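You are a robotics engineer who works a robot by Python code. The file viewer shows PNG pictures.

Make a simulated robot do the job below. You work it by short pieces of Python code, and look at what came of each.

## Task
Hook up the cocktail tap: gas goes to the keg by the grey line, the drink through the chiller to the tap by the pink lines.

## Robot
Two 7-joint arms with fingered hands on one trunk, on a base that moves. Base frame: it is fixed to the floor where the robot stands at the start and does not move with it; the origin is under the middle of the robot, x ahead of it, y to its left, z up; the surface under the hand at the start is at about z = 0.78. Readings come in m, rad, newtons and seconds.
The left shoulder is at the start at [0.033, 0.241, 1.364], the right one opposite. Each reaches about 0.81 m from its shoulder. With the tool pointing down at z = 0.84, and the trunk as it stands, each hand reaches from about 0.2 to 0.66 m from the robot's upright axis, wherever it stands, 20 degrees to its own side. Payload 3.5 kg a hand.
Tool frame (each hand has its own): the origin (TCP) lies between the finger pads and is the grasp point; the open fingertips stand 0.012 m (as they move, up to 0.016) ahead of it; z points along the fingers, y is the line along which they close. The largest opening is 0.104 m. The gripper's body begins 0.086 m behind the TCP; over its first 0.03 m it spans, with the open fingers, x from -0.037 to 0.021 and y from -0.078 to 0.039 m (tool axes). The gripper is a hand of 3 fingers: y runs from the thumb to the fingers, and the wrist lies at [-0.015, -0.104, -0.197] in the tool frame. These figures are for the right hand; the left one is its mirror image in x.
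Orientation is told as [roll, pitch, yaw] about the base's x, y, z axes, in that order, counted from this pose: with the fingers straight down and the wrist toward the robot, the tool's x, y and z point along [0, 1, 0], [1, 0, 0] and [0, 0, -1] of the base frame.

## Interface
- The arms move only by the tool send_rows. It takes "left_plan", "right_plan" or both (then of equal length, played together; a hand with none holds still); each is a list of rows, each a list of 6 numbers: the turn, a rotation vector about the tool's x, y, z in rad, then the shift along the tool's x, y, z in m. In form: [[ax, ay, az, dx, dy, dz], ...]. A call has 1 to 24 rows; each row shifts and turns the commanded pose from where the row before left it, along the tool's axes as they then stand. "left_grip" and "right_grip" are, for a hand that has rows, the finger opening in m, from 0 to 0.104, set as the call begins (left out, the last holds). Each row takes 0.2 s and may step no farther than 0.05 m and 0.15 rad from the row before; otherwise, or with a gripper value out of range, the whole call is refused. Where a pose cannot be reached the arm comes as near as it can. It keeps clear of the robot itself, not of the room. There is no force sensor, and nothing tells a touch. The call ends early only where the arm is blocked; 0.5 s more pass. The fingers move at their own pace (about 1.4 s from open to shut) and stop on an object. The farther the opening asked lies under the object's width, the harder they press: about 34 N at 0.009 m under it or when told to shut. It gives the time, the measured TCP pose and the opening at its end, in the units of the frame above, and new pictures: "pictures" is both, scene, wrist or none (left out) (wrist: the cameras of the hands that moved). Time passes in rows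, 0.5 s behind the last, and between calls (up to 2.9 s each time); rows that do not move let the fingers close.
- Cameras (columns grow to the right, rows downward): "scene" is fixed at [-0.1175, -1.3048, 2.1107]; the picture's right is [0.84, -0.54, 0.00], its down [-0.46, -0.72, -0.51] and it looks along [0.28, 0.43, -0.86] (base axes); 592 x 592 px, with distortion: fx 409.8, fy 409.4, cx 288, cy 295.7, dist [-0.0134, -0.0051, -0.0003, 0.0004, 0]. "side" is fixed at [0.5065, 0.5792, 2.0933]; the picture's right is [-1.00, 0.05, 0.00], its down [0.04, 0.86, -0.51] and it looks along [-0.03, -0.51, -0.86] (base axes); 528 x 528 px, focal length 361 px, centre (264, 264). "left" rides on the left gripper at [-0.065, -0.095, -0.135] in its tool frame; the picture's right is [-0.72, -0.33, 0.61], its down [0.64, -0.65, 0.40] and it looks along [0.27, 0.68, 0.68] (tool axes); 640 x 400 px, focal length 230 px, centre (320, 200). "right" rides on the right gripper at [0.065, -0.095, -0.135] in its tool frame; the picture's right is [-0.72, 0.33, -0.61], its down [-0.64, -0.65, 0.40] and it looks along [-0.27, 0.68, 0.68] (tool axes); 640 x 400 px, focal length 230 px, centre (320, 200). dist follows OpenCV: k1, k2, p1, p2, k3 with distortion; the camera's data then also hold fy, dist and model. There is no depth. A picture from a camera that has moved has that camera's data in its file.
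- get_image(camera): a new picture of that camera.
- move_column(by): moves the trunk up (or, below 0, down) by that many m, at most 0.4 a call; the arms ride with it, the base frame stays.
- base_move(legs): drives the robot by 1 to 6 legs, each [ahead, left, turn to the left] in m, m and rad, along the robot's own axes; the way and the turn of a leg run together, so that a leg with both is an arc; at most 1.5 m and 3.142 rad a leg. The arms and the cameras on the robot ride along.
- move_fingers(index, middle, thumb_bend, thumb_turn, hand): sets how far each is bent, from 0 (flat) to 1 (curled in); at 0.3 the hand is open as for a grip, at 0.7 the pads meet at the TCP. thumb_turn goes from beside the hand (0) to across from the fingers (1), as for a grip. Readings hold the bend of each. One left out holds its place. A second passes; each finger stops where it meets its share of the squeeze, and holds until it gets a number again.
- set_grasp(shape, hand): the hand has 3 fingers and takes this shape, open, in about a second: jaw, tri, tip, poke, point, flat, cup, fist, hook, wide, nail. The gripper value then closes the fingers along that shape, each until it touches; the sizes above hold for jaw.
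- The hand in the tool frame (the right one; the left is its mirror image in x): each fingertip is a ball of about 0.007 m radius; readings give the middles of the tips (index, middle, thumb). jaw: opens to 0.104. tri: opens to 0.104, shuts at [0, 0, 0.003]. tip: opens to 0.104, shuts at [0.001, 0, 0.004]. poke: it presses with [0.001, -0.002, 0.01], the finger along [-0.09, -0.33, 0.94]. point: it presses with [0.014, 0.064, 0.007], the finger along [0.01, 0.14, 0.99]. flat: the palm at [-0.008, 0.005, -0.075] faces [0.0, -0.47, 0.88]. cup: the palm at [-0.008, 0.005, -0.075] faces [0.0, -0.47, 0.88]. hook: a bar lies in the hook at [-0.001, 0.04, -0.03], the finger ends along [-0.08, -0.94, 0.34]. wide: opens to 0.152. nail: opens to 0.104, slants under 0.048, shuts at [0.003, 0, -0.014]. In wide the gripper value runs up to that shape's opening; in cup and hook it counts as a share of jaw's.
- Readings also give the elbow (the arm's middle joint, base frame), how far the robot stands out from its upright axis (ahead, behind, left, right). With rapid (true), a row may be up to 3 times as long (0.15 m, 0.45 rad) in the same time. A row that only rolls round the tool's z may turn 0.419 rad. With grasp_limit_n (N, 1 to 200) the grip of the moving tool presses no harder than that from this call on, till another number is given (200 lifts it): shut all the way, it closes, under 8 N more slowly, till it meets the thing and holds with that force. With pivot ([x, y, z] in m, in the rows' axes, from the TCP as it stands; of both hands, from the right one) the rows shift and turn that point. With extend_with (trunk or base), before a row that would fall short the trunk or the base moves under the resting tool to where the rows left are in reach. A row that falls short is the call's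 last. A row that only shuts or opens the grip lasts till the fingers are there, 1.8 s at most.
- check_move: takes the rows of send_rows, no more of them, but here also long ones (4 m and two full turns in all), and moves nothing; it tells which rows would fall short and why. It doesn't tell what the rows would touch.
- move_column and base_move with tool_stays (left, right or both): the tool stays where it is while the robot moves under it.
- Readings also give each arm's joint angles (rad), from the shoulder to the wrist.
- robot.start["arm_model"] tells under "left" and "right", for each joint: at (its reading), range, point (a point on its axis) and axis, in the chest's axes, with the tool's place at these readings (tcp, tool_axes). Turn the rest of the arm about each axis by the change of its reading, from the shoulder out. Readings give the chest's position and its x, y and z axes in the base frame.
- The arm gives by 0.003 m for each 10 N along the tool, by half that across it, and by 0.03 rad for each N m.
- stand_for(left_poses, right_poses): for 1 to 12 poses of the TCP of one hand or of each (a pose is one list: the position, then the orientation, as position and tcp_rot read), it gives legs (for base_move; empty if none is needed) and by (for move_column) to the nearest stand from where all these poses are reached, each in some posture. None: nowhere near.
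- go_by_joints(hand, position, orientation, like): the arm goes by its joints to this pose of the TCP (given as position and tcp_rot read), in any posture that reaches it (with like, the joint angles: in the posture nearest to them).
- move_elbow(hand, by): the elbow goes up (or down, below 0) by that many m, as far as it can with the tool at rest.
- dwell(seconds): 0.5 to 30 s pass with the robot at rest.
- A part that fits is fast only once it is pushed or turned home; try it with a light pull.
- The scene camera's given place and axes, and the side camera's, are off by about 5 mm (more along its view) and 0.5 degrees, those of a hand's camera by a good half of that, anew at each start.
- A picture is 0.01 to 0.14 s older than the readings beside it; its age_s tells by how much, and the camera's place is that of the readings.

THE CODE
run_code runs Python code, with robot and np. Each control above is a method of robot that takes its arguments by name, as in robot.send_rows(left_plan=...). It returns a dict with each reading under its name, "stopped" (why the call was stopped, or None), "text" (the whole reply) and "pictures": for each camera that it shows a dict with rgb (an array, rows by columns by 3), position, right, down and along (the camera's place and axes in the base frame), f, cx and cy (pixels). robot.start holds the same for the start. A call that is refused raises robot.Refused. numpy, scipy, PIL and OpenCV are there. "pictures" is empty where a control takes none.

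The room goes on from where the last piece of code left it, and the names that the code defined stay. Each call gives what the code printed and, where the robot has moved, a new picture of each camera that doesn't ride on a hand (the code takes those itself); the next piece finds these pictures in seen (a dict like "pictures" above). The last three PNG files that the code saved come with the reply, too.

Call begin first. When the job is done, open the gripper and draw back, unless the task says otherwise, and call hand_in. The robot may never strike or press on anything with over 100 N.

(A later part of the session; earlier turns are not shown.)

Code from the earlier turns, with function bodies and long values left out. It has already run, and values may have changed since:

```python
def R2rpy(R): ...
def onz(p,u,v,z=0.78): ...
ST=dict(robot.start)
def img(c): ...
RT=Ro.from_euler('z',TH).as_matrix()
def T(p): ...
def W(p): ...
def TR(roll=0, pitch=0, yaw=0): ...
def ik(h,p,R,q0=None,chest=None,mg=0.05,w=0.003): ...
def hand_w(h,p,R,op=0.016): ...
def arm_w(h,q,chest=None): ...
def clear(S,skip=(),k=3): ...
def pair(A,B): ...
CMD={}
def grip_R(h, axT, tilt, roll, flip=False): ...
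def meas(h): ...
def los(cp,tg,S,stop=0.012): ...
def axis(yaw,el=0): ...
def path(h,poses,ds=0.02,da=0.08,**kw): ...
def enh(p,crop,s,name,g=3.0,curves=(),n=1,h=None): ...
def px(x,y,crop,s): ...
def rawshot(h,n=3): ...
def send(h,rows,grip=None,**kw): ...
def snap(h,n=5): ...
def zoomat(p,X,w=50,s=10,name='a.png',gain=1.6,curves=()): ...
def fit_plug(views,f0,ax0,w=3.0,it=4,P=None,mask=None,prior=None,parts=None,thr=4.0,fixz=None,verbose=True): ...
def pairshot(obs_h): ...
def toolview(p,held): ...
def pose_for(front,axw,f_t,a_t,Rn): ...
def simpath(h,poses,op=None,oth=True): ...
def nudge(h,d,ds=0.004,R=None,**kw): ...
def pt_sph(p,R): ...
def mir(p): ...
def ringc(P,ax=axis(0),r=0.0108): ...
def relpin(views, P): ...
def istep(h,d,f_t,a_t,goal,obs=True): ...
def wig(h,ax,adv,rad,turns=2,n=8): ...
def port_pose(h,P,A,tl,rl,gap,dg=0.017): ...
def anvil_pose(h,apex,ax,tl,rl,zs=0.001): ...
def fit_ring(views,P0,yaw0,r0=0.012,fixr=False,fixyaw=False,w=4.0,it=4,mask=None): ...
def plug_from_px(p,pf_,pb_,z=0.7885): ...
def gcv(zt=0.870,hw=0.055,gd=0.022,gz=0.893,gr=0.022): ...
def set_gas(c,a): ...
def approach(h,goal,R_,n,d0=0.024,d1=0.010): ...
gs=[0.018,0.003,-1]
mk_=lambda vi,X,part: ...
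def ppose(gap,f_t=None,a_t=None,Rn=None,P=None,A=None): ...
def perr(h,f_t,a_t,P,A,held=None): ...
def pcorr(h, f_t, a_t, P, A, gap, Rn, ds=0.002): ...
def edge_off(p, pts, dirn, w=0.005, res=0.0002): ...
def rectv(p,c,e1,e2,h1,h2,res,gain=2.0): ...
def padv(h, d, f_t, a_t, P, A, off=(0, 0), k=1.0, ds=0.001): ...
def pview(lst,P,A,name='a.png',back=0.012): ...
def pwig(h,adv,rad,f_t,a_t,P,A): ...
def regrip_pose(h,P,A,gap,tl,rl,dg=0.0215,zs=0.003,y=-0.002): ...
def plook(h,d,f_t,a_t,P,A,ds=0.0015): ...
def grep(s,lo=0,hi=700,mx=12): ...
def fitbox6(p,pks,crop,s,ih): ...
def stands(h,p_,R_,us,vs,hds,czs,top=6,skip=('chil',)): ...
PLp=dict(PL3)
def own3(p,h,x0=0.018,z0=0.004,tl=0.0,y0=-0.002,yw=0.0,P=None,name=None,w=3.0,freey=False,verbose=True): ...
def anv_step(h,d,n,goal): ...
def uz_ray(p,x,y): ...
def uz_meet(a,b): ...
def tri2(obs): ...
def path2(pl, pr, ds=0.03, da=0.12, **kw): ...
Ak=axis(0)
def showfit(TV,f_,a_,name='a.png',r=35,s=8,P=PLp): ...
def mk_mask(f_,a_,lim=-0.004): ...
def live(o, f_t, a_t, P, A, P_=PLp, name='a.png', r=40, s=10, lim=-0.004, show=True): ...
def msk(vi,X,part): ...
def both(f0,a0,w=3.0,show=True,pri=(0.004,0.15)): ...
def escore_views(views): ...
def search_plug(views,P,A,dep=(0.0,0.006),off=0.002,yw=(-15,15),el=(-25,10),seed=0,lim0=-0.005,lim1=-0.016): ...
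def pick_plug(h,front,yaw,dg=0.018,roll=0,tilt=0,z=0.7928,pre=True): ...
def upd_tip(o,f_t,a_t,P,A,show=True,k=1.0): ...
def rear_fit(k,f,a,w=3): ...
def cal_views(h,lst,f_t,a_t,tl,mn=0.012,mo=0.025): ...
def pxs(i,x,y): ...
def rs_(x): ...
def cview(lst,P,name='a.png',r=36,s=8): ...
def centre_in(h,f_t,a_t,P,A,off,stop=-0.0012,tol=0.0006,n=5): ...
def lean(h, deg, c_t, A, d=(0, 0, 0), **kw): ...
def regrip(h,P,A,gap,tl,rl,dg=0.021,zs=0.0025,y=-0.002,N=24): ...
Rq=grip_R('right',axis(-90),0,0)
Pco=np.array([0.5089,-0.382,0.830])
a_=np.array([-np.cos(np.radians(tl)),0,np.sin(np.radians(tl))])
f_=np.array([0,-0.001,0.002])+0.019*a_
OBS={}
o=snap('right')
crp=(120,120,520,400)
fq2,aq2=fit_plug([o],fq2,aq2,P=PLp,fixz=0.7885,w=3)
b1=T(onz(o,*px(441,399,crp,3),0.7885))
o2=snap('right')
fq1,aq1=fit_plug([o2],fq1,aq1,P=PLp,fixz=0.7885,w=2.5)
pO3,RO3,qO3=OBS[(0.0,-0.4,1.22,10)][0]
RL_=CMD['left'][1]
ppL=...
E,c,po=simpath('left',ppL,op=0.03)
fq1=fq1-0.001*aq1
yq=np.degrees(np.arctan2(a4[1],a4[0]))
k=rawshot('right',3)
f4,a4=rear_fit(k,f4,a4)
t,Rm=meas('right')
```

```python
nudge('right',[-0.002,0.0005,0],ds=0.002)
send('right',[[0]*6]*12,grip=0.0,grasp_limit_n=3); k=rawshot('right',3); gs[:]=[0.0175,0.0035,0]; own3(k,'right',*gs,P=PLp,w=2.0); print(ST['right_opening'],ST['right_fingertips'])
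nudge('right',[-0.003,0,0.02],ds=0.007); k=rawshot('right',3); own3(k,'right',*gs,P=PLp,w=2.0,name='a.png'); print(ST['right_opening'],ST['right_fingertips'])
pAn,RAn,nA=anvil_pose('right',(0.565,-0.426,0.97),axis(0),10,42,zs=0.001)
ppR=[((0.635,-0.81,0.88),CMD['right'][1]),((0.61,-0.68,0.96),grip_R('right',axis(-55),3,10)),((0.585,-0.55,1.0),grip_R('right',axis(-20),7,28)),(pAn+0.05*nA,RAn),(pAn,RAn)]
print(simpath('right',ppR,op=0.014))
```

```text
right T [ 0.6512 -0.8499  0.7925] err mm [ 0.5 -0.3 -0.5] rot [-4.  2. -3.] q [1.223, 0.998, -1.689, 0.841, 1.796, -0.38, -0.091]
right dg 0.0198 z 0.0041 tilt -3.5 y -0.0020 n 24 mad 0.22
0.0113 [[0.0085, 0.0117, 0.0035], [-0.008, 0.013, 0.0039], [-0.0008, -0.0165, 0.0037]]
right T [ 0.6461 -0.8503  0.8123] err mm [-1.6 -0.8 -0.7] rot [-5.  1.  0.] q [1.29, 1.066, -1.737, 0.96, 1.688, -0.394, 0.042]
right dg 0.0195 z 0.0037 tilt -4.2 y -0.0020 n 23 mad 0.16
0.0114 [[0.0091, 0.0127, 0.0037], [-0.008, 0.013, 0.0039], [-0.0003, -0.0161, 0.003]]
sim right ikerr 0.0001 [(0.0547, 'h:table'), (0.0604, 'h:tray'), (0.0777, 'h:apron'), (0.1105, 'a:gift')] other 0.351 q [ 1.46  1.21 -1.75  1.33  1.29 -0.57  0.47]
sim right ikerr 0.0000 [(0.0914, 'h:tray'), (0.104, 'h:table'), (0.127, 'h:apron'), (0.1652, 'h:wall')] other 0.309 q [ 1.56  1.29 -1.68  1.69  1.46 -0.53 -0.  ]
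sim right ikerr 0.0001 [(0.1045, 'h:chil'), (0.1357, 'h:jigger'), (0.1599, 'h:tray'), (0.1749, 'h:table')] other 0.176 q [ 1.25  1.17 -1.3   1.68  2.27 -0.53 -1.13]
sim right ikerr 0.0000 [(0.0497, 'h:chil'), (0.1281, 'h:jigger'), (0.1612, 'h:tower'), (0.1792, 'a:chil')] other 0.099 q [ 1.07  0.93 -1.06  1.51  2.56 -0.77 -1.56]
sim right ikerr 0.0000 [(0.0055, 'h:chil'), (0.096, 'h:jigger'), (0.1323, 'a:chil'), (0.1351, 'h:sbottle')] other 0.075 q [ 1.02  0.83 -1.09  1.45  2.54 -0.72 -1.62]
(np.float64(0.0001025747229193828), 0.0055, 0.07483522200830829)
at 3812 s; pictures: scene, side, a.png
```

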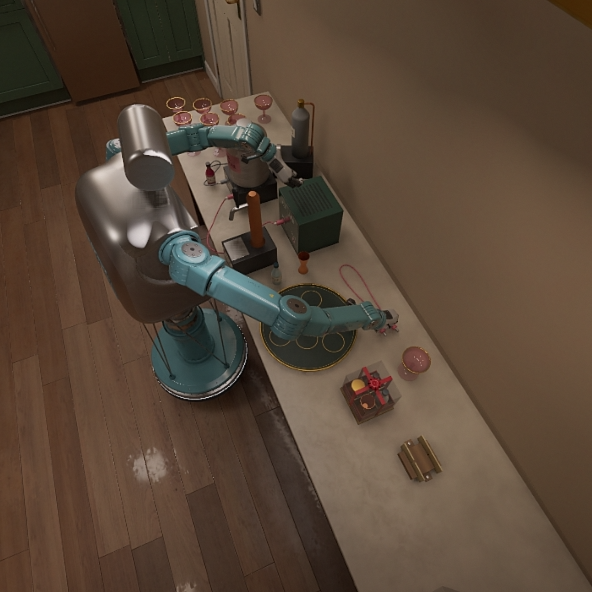

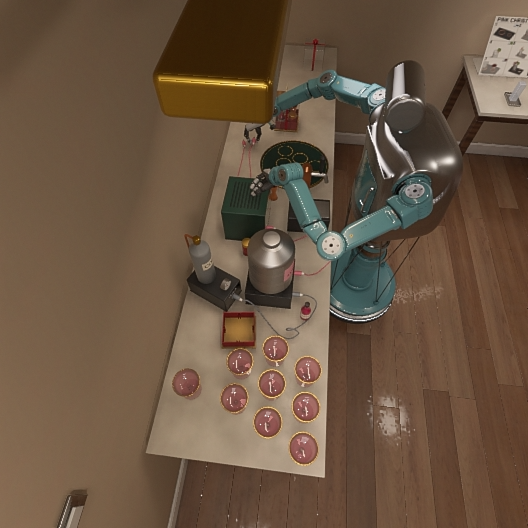

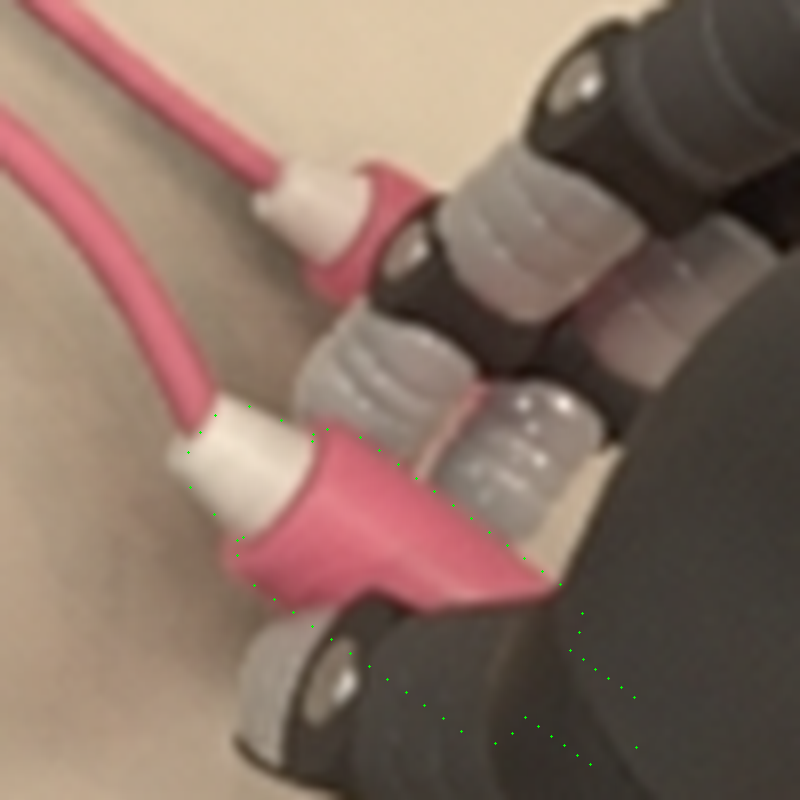

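```python
RnO=grip_R('right',Ak,10,5); pI,RI=pose_for(Pco-0.005*Ak,Ak,f_,a_,RnO)
ppI=[(pAn+0.03*nA,RAn),((0.47,-0.45,1.01),grip_R('right',Ak,10,25)),((0.455,-0.40,0.95),RnO),(pI+[-0.02,0,0],RI),(pI,RI)]
E,c,po=simpath('right',ppR+ppI,op=0.014)
if E<0.002:
    path('right',ppR[:3],ds=0.025,da=0.1); k=rawshot('right',3); own3(k,'right',*gs,P=PLp,w=2.0)
    path('right',ppR[3:4],ds=0.02,da=0.1); k=rawshot('right',3); own3(k,'right',*gs,P=PLp,w=2.0,name='a.png')
    zoomat(img('scene'),(0.58,-0.6,0.85),70,7,'b.png')
```

```text
sim right ikerr 0.0001 [(0.0547, 'h:table'), (0.0604, 'h:tray'), (0.0777, 'h:apron'), (0.1105, 'a:gift')] other 0.351 q [ 1.46  1.21 -1.75  1.33  1.29 -0.57  0.47]
sim right ikerr 0.0000 [(0.0914, 'h:tray'), (0.104, 'h:table'), (0.127, 'h:apron'), (0.1652, 'h:wall')] other 0.309 q [ 1.56  1.29 -1.68  1.69  1.46 -0.53 -0.  ]
sim right ikerr 0.0001 [(0.1045, 'h:chil'), (0.1357, 'h:jigger'), (0.1599, 'h:tray'), (0.1749, 'h:table')] other 0.176 q [ 1.25  1.17 -1.3   1.68  2.27 -0.53 -1.13]
sim right ikerr 0.0000 [(0.0497, 'h:chil'), (0.1281, 'h:jigger'), (0.1612, 'h:tower'), (0.1792, 'a:chil')] other 0.099 q [ 1.07  0.93 -1.06  1.51  2.56 -0.77 -1.56]
sim right ikerr 0.0000 [(0.0055, 'h:chil'), (0.096, 'h:jigger'), (0.1323, 'a:chil'), (0.1351, 'h:sbottle')] other 0.075 q [ 1.02  0.83 -1.09  1.45  2.54 -0.72 -1.62]
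sim right ikerr 0.0000 [(0.0167, 'h:chil'), (0.105, 'h:jigger'), (0.1462, 'a:chil'), (0.1485, 'h:sbottle')] other 0.081 q [ 1.05  0.89 -1.07  1.49  2.55 -0.75 -1.58]
sim right ikerr 0.0001 [(0.0328, 'h:chil'), (0.064, 'h:tower'), (0.0922, 'h:spout'), (0.1161, 'h:jigger')] other 0.082 q [ 1.34  1.12 -1.4   2.03  2.   -0.52 -0.9 ]
sim right ikerr 0.0001 [(0.0241, 'h:tower'), (0.0292, 'h:chil'), (0.0569, 'h:spout'), (0.0593, 'a:tower')] other 0.057 q [ 1.45  0.81 -1.56  2.01  1.34 -0.74 -0.24]
sim right ikerr 0.0000 [(0.0138, 'h:tapb'), (0.0249, 'h:chil'), (0.0258, 'h:tower'), (0.0261, 'a:chil')] other 0.076 q [ 1.24  0.67 -1.65  1.76  1.16 -0.54 -0.3 ]
sim right ikerr 0.0000 [(0.0049, 'h:chil'), (0.0109, 'a:chil'), (0.0234, 'h:tapb'), (0.0373, 'h:sbottle')] other 0.111 q [ 1.26  0.65 -1.65  1.68  1.28 -0.53 -0.41]
right T [ 0.5844 -0.5512  0.9981] err mm [-0.6 -1.2 -1.9] rot [ 4. -3. -5.] q [1.347, 1.187, -1.438, 1.686, 2.379, -0.483, -1.204]
right dg 0.0192 z 0.0035 tilt -5.0 y -0.0020 n 25 mad 0.21
right T [ 0.5621 -0.4639  1.0136] err mm [-2.7  0.1 -2.4] rot [ 3. -3. -1.] q [1.012, 0.918, -0.995, 1.518, 2.506, -0.782, -1.536]
right dg 0.0193 z 0.0035 tilt -8.0 y -0.0020 n 25 mad 0.25
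b.png (261, 205, 401, 345) 7
at 3818 s; pictures: scene, side, a.png, b.png
```

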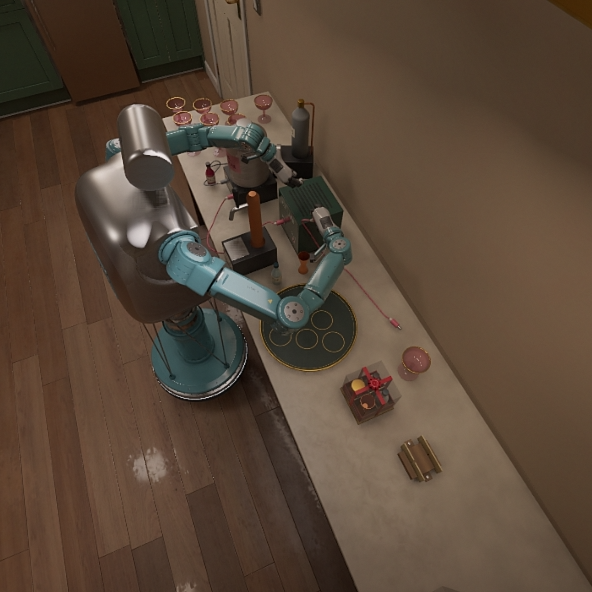

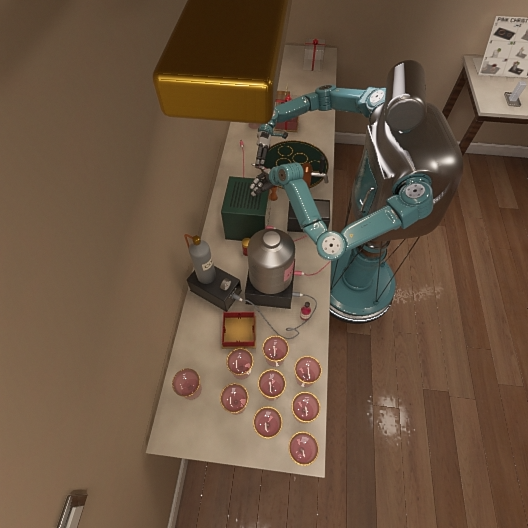

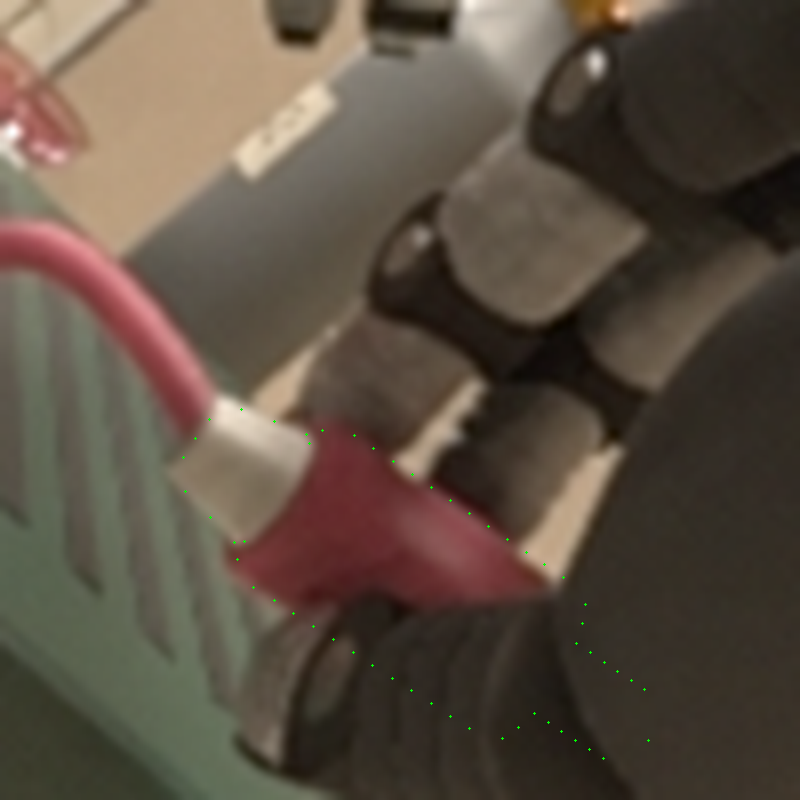

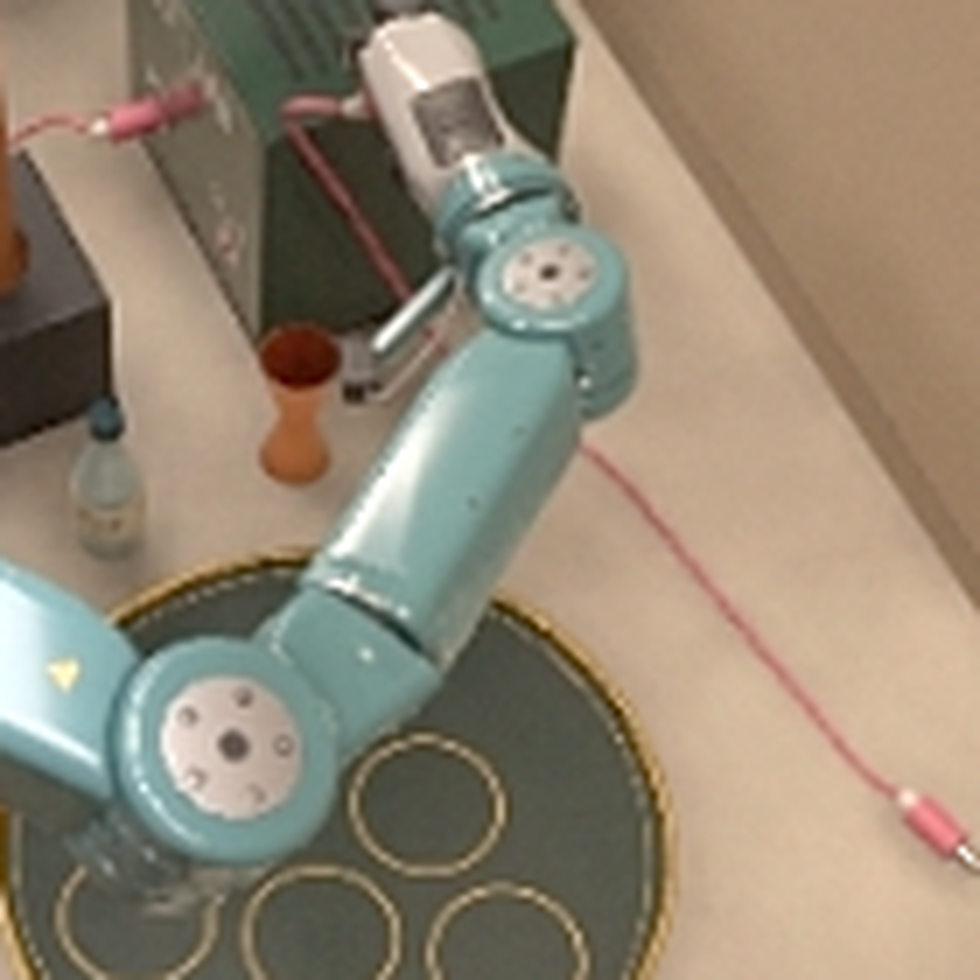

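```python
approach('right',pAn,RAn,nA,d0=0.03,d1=0.012)
KS=[]
for d in (0.003,0.002,0.002,0.0015,0.0012,0.001,0.001,0.001,0.001,0.001):
    nudge('right',-d*nA,ds=0.0015); k=rawshot('right',3); t=T(k['tc'][0]); own3(k,'right',*gs,P=PLp,w=2.5); KS.append(k)
    print('   along n %.1f lag %.1f'%((t-pAn)@nA*1000,(t-T(CMD['right'][0]))@nA*1000),ST['right_opening'])
    if gs[1]<0.0016 or (t-T(CMD['right'][0]))@nA>0.004: break
own3(k,'right',*gs,P=PLp,name='a.png',w=2.0)
```

```text
right T [ 0.5651 -0.4418  0.9887] err mm [ 0.3 -0.5 -2.1] rot [ 3. -2. -2.] q [0.984, 0.846, -1.004, 1.477, 2.477, -0.75, -1.566]
right T [ 0.5654 -0.4388  0.9884] err mm [ 0.5 -0.9 -1.3] rot [-5.  1. -3.] q [0.995, 0.838, -1.014, 1.471, 2.464, -0.749, -1.552]
 off mm [ 0.6 -7.8  9.2] along n 12.1
right T [ 0.5654 -0.4353  0.987 ] err mm [ 0.5  0.7 -0.5] rot [-5.  1. -3.] q [0.991, 0.831, -1.014, 1.47, 2.459, -0.744, -1.553]
right dg 0.0179 z 0.0039 tilt -9.9 y -0.0020 n 24 mad 0.36
   along n 8.2 lag -1.7 0.0115
right T [ 0.5652 -0.4338  0.9834] err mm [ 0.2  0.8 -2.6] rot [-5.  1. -3.] q [0.99, 0.826, -1.016, 1.47, 2.457, -0.74, -1.553]
right dg 0.0192 z 0.0036 tilt -11.5 y -0.0020 n 20 mad 0.31
   along n 5.0 lag -2.9 0.0136
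right T [ 0.5646 -0.433   0.9822] err mm [-0.4  0.3 -2.3] rot [-5.  1. -3.] q [0.988, 0.822, -1.016, 1.464, 2.456, -0.74, -1.555]
right dg 0.0184 z 0.0022 tilt -10.0 y -0.0020 n 23 mad 0.25
   along n 4.9 lag -1.1 0.013
right T [ 0.5651 -0.4327  0.9829] err mm [ 0.1 -0.4 -0.5] rot [-5.  1. -3.] q [0.986, 0.82, -1.014, 1.466, 2.454, -0.738, -1.557]
right dg 0.0183 z 0.0029 tilt -11.4 y -0.0020 n 22 mad 0.61
   along n 3.9 lag -0.6 0.0129
right T [ 0.5653 -0.4326  0.9825] err mm [ 0.3 -1.1 -0. ] rot [-5. -0. -3.] q [0.984, 0.819, -1.014, 1.464, 2.452, -0.738, -1.557]
right dg 0.0190 z 0.0023 tilt -10.8 y -0.0020 n 22 mad 0.60
   along n 3.5 lag 0.3 0.0126
right T [ 0.5652 -0.4327  0.9824] err mm [ 0.2 -1.9  0.6] rot [-5. -0. -3.] q [0.984, 0.819, -1.012, 1.464, 2.454, -0.738, -1.559]
right dg 0.0188 z 0.0021 tilt -11.1 y -0.0020 n 23 mad 0.45
   along n 2.4 lag 0.1 0.0126
right T [ 0.5646 -0.4316  0.9808] err mm [-0.4 -1.4 -0.2] rot [-5. -0. -3.] q [0.983, 0.817, -1.012, 1.461, 2.452, -0.738, -1.559]
right dg 0.0189 z 0.0023 tilt -13.8 y -0.0020 n 19 mad 0.17
   along n 2.1 lag 0.8 0.0126
right T [ 0.5646 -0.4312  0.9805] err mm [-0.3 -1.7  0.2] rot [-5. -0. -1.] q [0.983, 0.815, -1.012, 1.461, 2.452, -0.738, -1.56]
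right dg 0.0195 z 0.0020 tilt -13.2 y -0.0020 n 23 mad 0.23
   along n 1.7 lag 1.4 0.0126
right T [ 0.5643 -0.4308  0.981 ] err mm [-0.7 -2.   1.4] rot [-5. -2. -3.] q [0.981, 0.813, -1.012, 1.461, 2.449, -0.737, -1.56]
right dg 0.0209 z 0.0007 tilt -14.8 y -0.0020 n 22 mad 0.20
   along n 0.6 lag 1.4 0.013
right dg 0.0208 z 0.0007 tilt -14.8 y -0.0020 n 22 mad 0.20
at 3830 s; pictures: scene, side, a.png
```

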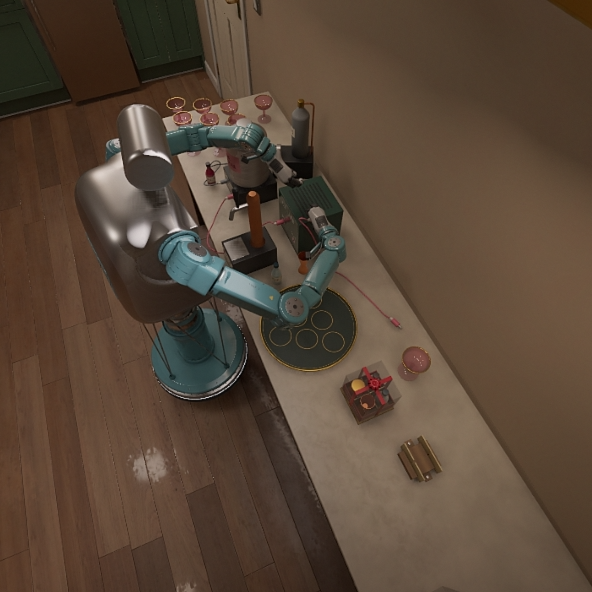

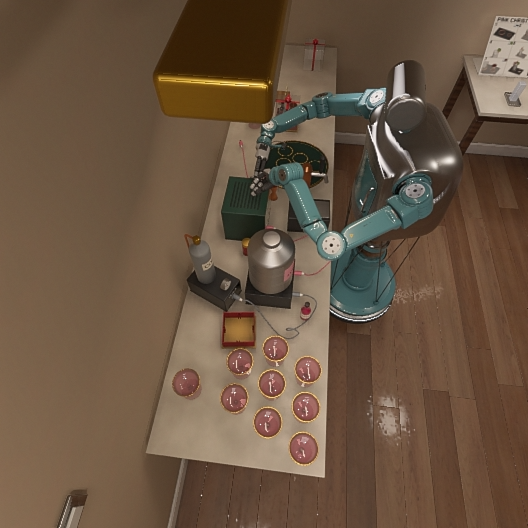

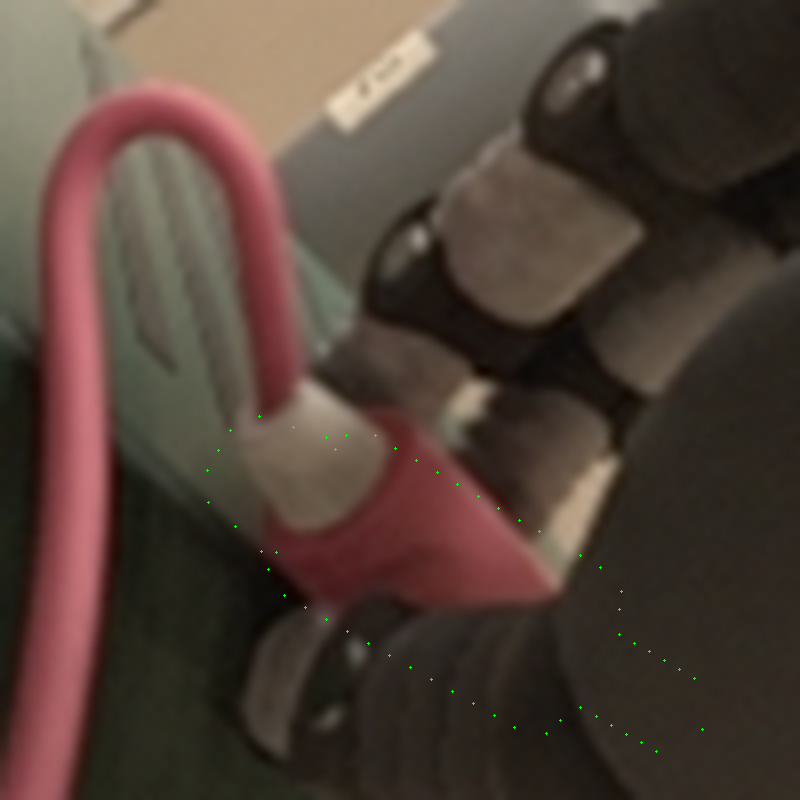

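```python
for ini in ((0.0195,0.0005,9),(0.021,-0.001,11),(0.018,0.0,10)): own3(k,'right',*ini,P=PLp,w=3.0)
send('right',[[0]*6],grip=0.0,grasp_limit_n=4)
path('right',[(pAn+0.02*nA,RAn)],ds=0.007)
k=rawshot('right',3); fP,aP=own3(k,'right',0.020,0.0,9,P=PLp,w=3.0,name='a.png'); print(ST['right_opening'],ST['right_fingertips'])
ch=(np.array(ST['chest position']),np.array(ST['chest axes']).T)
pO3b=pO3+[0,0.0,0.003]; qL,e=ik('left',W(pO3b),RO3,ST['left_joint angles'],ch); OL=np.vstack([hand_w('left',W(pO3b),RO3,0.02),arm_w('left',qL,ch)])
camO=pO3b+T(RO3@[-0.065,-0.095,-0.135]); print(camO)
def pxL(X):
    d=RO3.T@W(np.array(X)-camO); return np.array([320+230*(d@[-0.72,-0.33,0.61])/(d@[0.27,0.68,0.68]),200+230*(d@[0.64,-0.65,0.40])/(d@[0.27,0.68,0.68])]).round(0)
print(pxL(Pco))
for fr in [(0.475,-0.45,1.0),(0.475,-0.44,0.95),(0.475,-0.41,0.92),(0.48,-0.39,0.88)]:
  print(fr,pxL(fr),'d %.3f'%np.linalg.norm(camO-fr),'elev %.0f'%np.degrees(np.arctan2(camO[2]-fr[2],camO[1]-fr[1])))
  for rl in (-5,5,25,40):
    p_,R_=pose_for(np.array(fr),Ak,fP,aP,grip_R('right',Ak,10,rl)); q,e=ik('right',W(p_),R_,[1.34,1.12,-1.4,2.03,2.0,-0.52,-0.9],ch)
    S=np.vstack([hand_w('right',W(p_),R_,0.014),arm_w('right',q,ch)]); print('   ',rl,round(e,4),clear(S)[0],'pair %.3f'%pair(S,OL),'los %.4f'%los(W(camO),W(np.array(fr)+[0.007,0,0]),S,0.008))
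```

```text
right dg 0.0199 z -0.0012 tilt 9.3 y -0.0020 n 25 mad 0.43
right dg 0.0199 z -0.0013 tilt 9.1 y -0.0020 n 24 mad 0.38
right dg 0.0196 z -0.0014 tilt 8.5 y -0.0020 n 23 mad 0.24
right T [ 0.5654 -0.4436  0.9923] err mm [ 0.6  0.4 -1.4] rot [-0. -1. -3.] q [0.983, 0.846, -0.988, 1.477, 2.459, -0.763, -1.548]
right dg 0.0199 z -0.0015 tilt 12.8 y -0.0020 n 22 mad 0.22
0.0118 [[0.0074, 0.0106, 0.0036], [-0.0091, 0.0138, 0.004], [-0.0015, -0.0156, 0.0031]]
[ 0.4493 -0.305   1.0782]
[527.  97.]
(0.475, -0.45, 1.0) [307.  21.] d 0.167 elev 28
    -5 0.0001 (0.031, 'tower') pair 0.033 los 0.0008
    5 0.0001 (0.0385, 'tower') pair 0.042 los 0.0014
    25 0.0 (0.0472, 'chil') pair 0.048 los 0.0033
    40 0.0001 (0.0501, 'chil') pair 0.052 los 0.0041
(0.475, -0.44, 0.95) [384.  26.] d 0.188 elev 44
    -5 0.0001 (0.0263, 'tower') pair 0.045 los 0.0021
    5 0.0001 (0.0324, 'tower') pair 0.049 los 0.0013
    25 0.0 (0.0341, 'chil') pair 0.063 los 0.0024
    40 0.0002 (0.0341, 'chil') pair 0.071 los 0.0038
(0.475, -0.41, 0.92) [452.  39.] d 0.192 elev 56
    -5 0.0001 (0.0188, 'tower') pair 0.046 los 0.0029
    5 0.0001 (0.0215, 'tower') pair 0.054 los 0.0024
    25 0.0001 (0.0305, 'tower') pair 0.066 los 0.0020
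    40 0.0002 (0.0341, 'chil') pair 0.075 los 0.0025
(0.48, -0.39, 0.88) [511.  56.] d 0.218 elev 67
    -5 0.0001 (0.0189, 'tower') pair 0.041 los -0.0023
    5 0.0001 (0.023, 'tapb') pair 0.057 los 0.0029
    25 0.0001 (0.0228, 'tapb') pair 0.083 los 0.0015
    40 0.0002 (0.0158, 'sbottle') pair 0.092 los 0.0023
at 3831 s; pictures: scene, side, a.png
```

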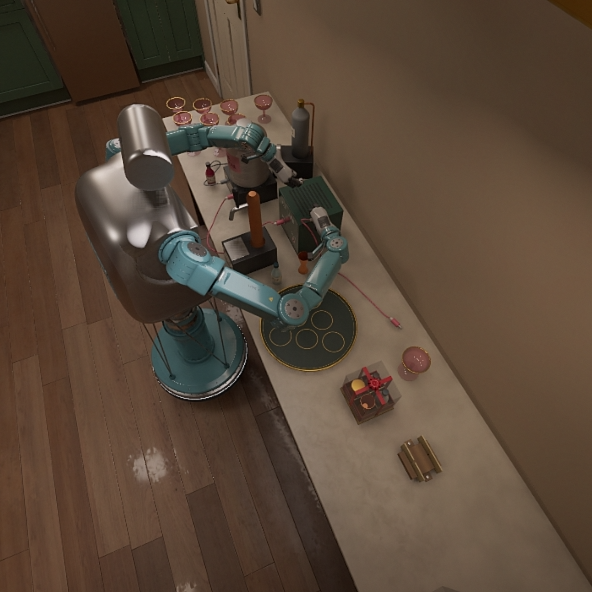

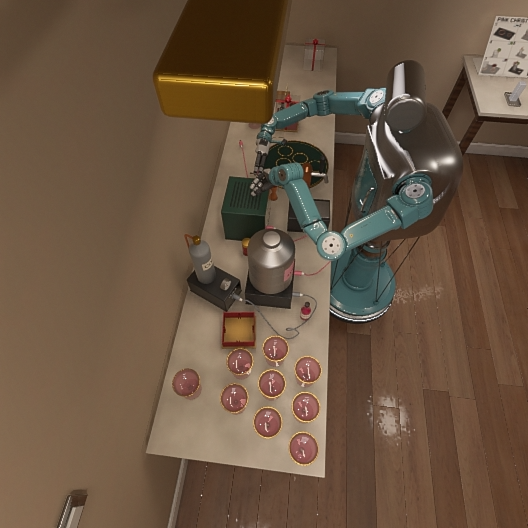

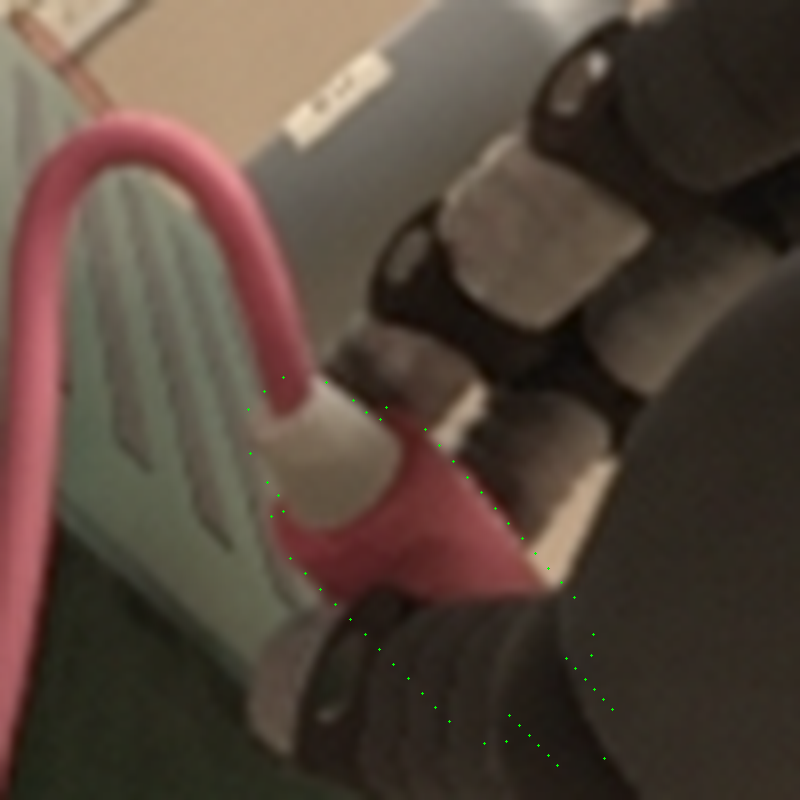

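```python
p_,R_=pose_for(np.array([0.478,-0.445,0.985]),Ak,fP,aP,grip_R('right',Ak,11,25))
pp=[((0.52,-0.455,1.0),RAn),(p_,R_)]
E,c,po=simpath('right',pp,op=0.014); assert E<0.002 and c>0.015
path('right',pp,ds=0.025,da=0.1)
E,c,po=simpath('left',[(pO3b,RO3)],op=0.02); assert E<0.002 and c>0.015 and po>0.03
path('left',[(pO3b,RO3)],ds=0.03)
CS=cal_views('right',[((0.478,-0.445,0.985),25),((0.477,-0.42,0.93),5),((0.483,-0.39,0.885),5)],fP,aP,11,mn=0.014,mo=0.03)
fP,aP=own3(CS[-1]['own'],'right',*gs,P=PLp,w=2.0); print(fP,aP,fP+0.0148*aP,ST['right_opening'],ST['right_fingertips'])
TV=[toolview(o,o['held']) for o in CS]
f1,a1=fit_plug(TV,fP+[0,0.0005,0.001],aP,P=PLp,mask=mk_mask(fP,aP),prior=(0.005,0.2),w=4); print(f1,a1,f1+0.0148*a1)
showfit(TV,f1,a1,r=40); enh(CS[-1]['own'],(0,0,640,400),2,'b.png',g=1.4)
```

```text
sim right ikerr 0.0000 [(0.0263, 'h:chil'), (0.1057, 'h:jigger'), (0.1168, 'h:tower'), (0.1566, 'a:chil')] other 0.086 q [ 0.9   0.98 -0.97  1.71  2.48 -0.66 -1.52]
sim right ikerr 0.0001 [(0.0243, 'h:chil'), (0.0489, 'h:tower'), (0.0767, 'h:spout'), (0.1044, 'h:jigger')] other 0.088 q [ 1.14  1.1  -1.28  2.08  1.76 -0.47 -0.78]
right T [ 0.4572 -0.4426  0.9821] err mm [-1.2 -0.  -2.4] rot [ 2. -4. -1.] q [1.29, 1.119, -1.466, 2.087, 1.822, -0.391, -0.82]
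sim left ikerr 0.0000 [(0.0248, 'h:chil'), (0.0389, 'a:keg'), (0.0503, 'a:tower'), (0.0532, 'h:tower')] other 0.053 q [ 1.28  0.11 -1.14  1.45 -2.36  1.09  2.34]
left T [ 0.597  -0.3754  1.0127] err mm [-0.8  1.4  0.2] rot [4. 4. 5.] q [1.283, 0.113, -1.141, 1.456, -2.358, 1.091, 2.353]
sim right ikerr 0.0000 [(0.0359, 'h:chil'), (0.0484, 'h:tower'), (0.0762, 'h:spout'), (0.1361, 'a:tower')] other 0.050 q [ 1.29  1.12 -1.46  2.08  1.83 -0.4  -0.82]
right T [ 0.4574 -0.4423  0.9822] err mm [-1.   0.2 -2.3] rot [ 2. -2.  0.] q [1.286, 1.117, -1.463, 2.084, 1.829, -0.393, -0.829]
257 left [ 0.4479 -0.3052  1.0823]
right dg 0.0194 z -0.0012 tilt 10.9 y -0.0020 n 24 mad 0.20
sim right ikerr 0.0001 [(0.0255, 'h:tower'), (0.0321, 'h:chil'), (0.051, 'h:tapb'), (0.0641, 'h:spout')] other 0.049 q [ 1.36  0.87 -1.54  2.03  1.25 -0.71 -0.26]
right T [ 0.4553 -0.4164  0.9272] err mm [-2.1  1.5 -1.5] rot [-2.  2. -6.] q [1.422, 0.86, -1.62, 2.039, 1.223, -0.672, -0.211]
258 left [ 0.4479 -0.3051  1.0823]
right dg 0.0195 z -0.0013 tilt 17.5 y -0.0020 n 24 mad 0.21
sim right ikerr 0.0000 [(0.0249, 'h:tower'), (0.0261, 'h:chil'), (0.0277, 'h:tapb'), (0.05, 'a:tower')] other 0.053 q [ 1.34  0.74 -1.64  1.9   1.14 -0.61 -0.2 ]
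right T [ 0.4608 -0.385   0.884 ] err mm [-2.7  2.9  0.3] rot [-2.  2. -5.] q [1.332, 0.733, -1.635, 1.908, 1.117, -0.623, -0.182]
259 left [ 0.4479 -0.3052  1.0823]
right dg 0.0189 z -0.0018 tilt 19.2 y -0.0020 n 24 mad 0.12
right dg 0.0189 z -0.0018 tilt 19.1 y -0.0020 n 24 mad 0.10
[-0.0179 -0.002   0.0044] [-0.9449  0.      0.3272] [-0.0319 -0.002   0.0092] 0.0119 [[0.008, 0.0101, 0.0042], [-0.0086, 0.0124, 0.0036], [-0.001, -0.0157, 0.0028]]
plug front [-0.0175 -0.002   0.0053] yaw 178.1 el 16.3 n 51 mad 0.30
[-0.0175 -0.002   0.0053] [-0.9595  0.0319  0.2799] [-0.0317 -0.0015  0.0095]
at 3838 s; pictures: scene, side, a.png, b.png
```

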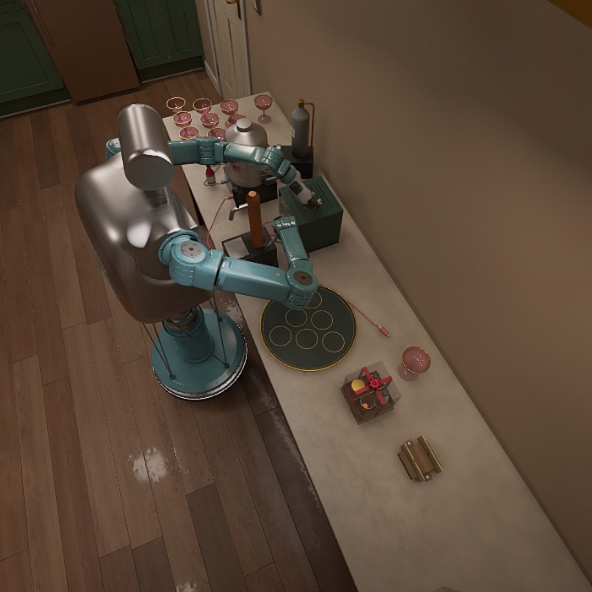

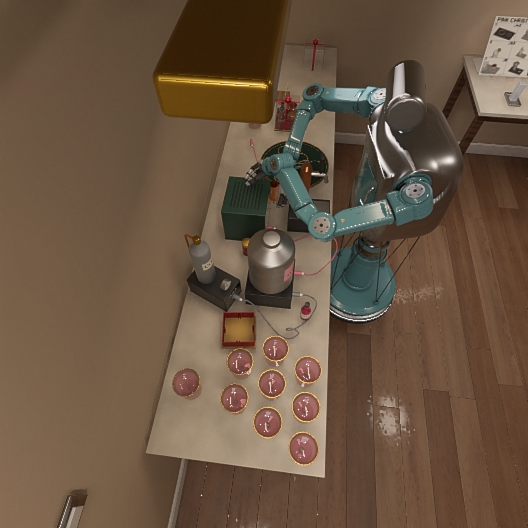

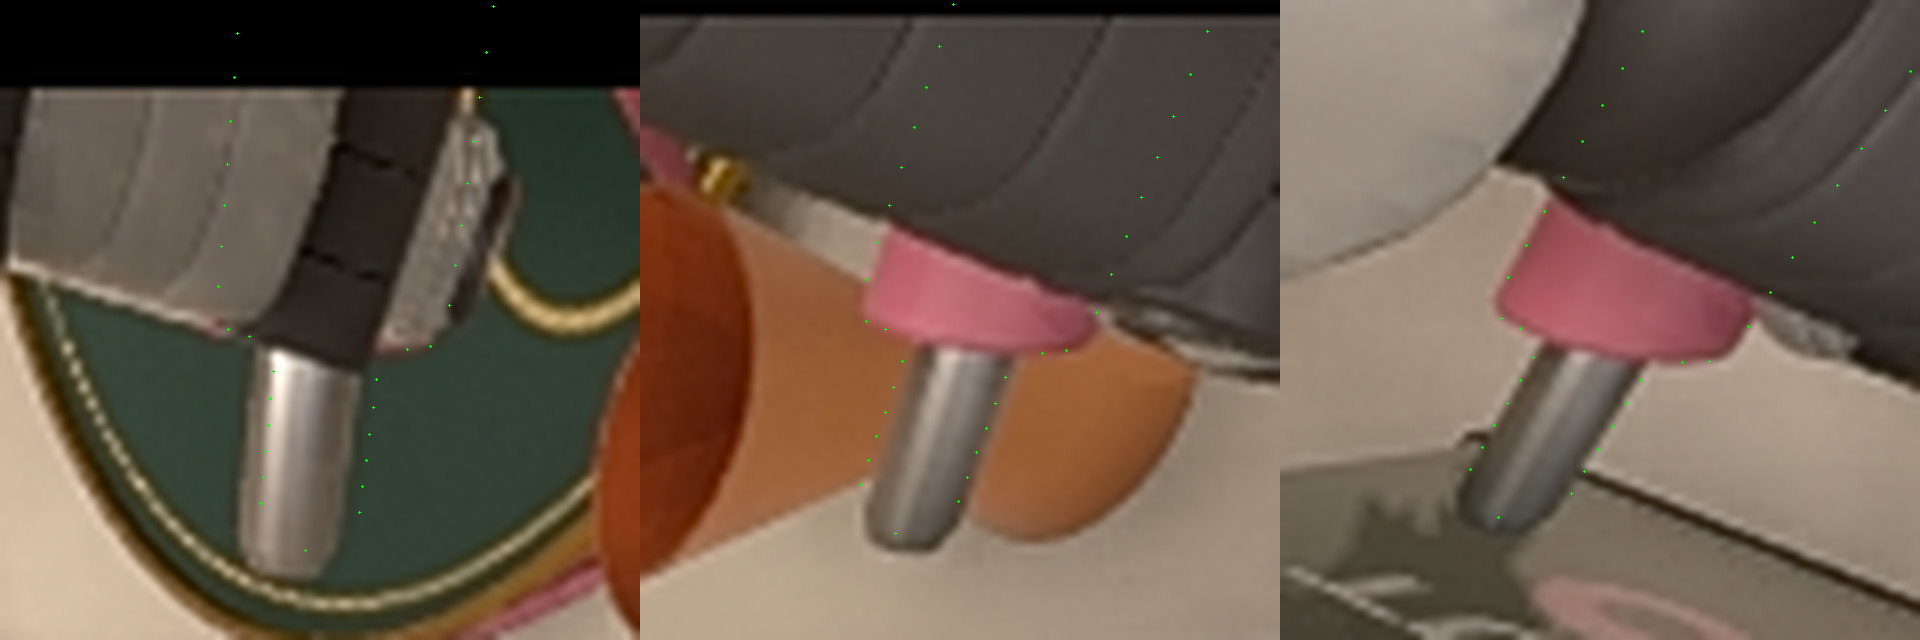

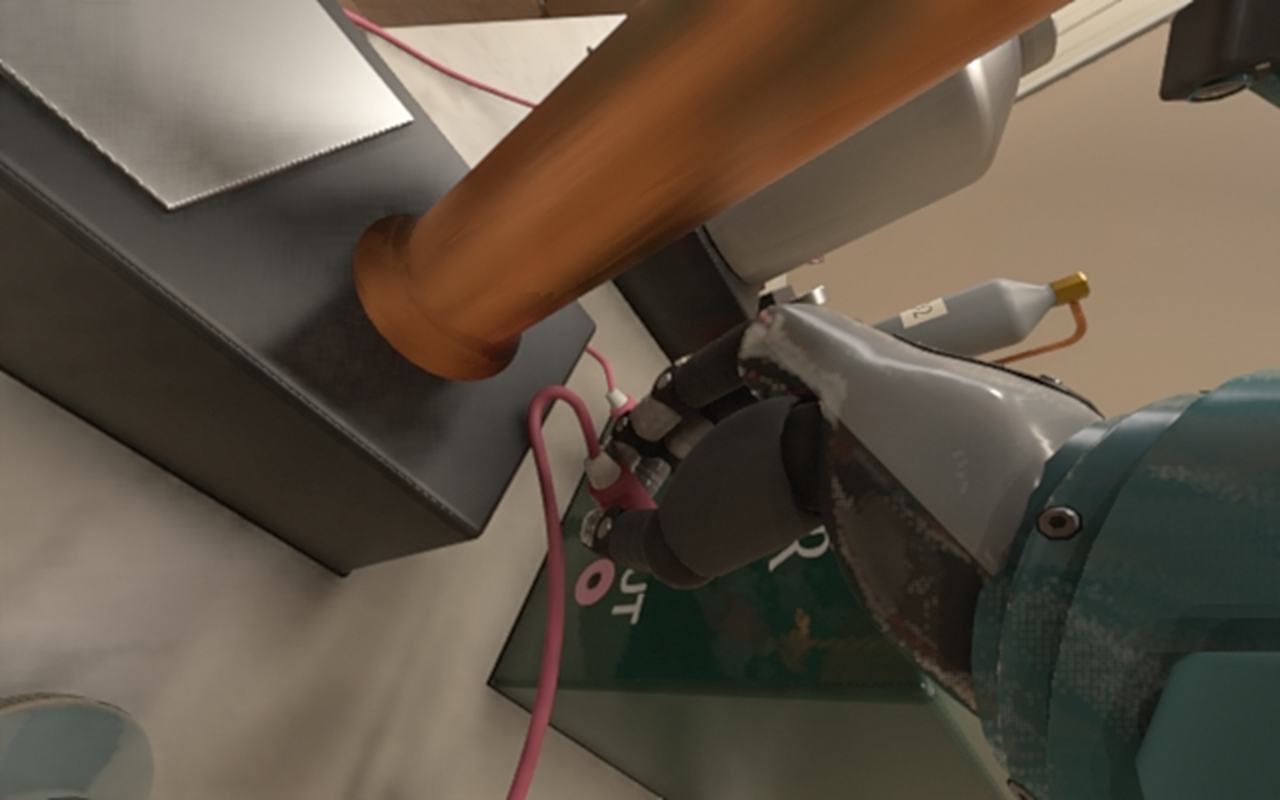

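```python
import inspect
o=pairshot('left'); 
r_=own3(o['own'],'right',0.0189,-0.0018,19,P=PLp,name='a.png'); print(r_)
enh(o,(0,0,640,400),2,'b.png',g=1.3)
enh(o['own'],(0,0,640,400),2,'c.png',g=1.3)
print(T(o['position']),T(o['own']['position']))
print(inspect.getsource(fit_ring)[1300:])
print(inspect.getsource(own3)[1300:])
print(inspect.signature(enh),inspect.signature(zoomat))
```

```text
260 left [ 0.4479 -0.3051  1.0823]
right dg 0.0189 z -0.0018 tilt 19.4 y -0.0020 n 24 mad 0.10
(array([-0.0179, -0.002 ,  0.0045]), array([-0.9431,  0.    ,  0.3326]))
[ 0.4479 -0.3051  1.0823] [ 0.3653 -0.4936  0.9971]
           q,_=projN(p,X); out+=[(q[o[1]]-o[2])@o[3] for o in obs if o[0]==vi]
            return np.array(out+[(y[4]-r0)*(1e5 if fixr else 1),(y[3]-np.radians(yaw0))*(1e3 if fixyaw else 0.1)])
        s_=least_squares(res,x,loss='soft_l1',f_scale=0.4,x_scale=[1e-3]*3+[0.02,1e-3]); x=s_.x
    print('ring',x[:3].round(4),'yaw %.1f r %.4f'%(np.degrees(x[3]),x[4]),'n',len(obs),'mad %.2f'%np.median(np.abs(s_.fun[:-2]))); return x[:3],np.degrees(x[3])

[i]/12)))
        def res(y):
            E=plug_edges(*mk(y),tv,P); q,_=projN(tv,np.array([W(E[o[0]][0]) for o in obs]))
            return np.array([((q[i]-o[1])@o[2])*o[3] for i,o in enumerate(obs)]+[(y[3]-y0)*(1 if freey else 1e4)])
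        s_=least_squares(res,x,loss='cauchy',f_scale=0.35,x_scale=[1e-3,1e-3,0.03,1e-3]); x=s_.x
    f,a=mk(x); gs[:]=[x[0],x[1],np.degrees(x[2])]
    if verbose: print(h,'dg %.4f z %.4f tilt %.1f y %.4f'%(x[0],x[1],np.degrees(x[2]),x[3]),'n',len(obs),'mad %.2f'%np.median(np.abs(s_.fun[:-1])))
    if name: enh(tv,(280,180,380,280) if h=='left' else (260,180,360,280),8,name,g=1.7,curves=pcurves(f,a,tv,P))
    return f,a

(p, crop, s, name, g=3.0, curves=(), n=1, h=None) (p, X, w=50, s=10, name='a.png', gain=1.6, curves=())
at 3839 s; pictures: scene, side, a.png, b.png, c.png
```

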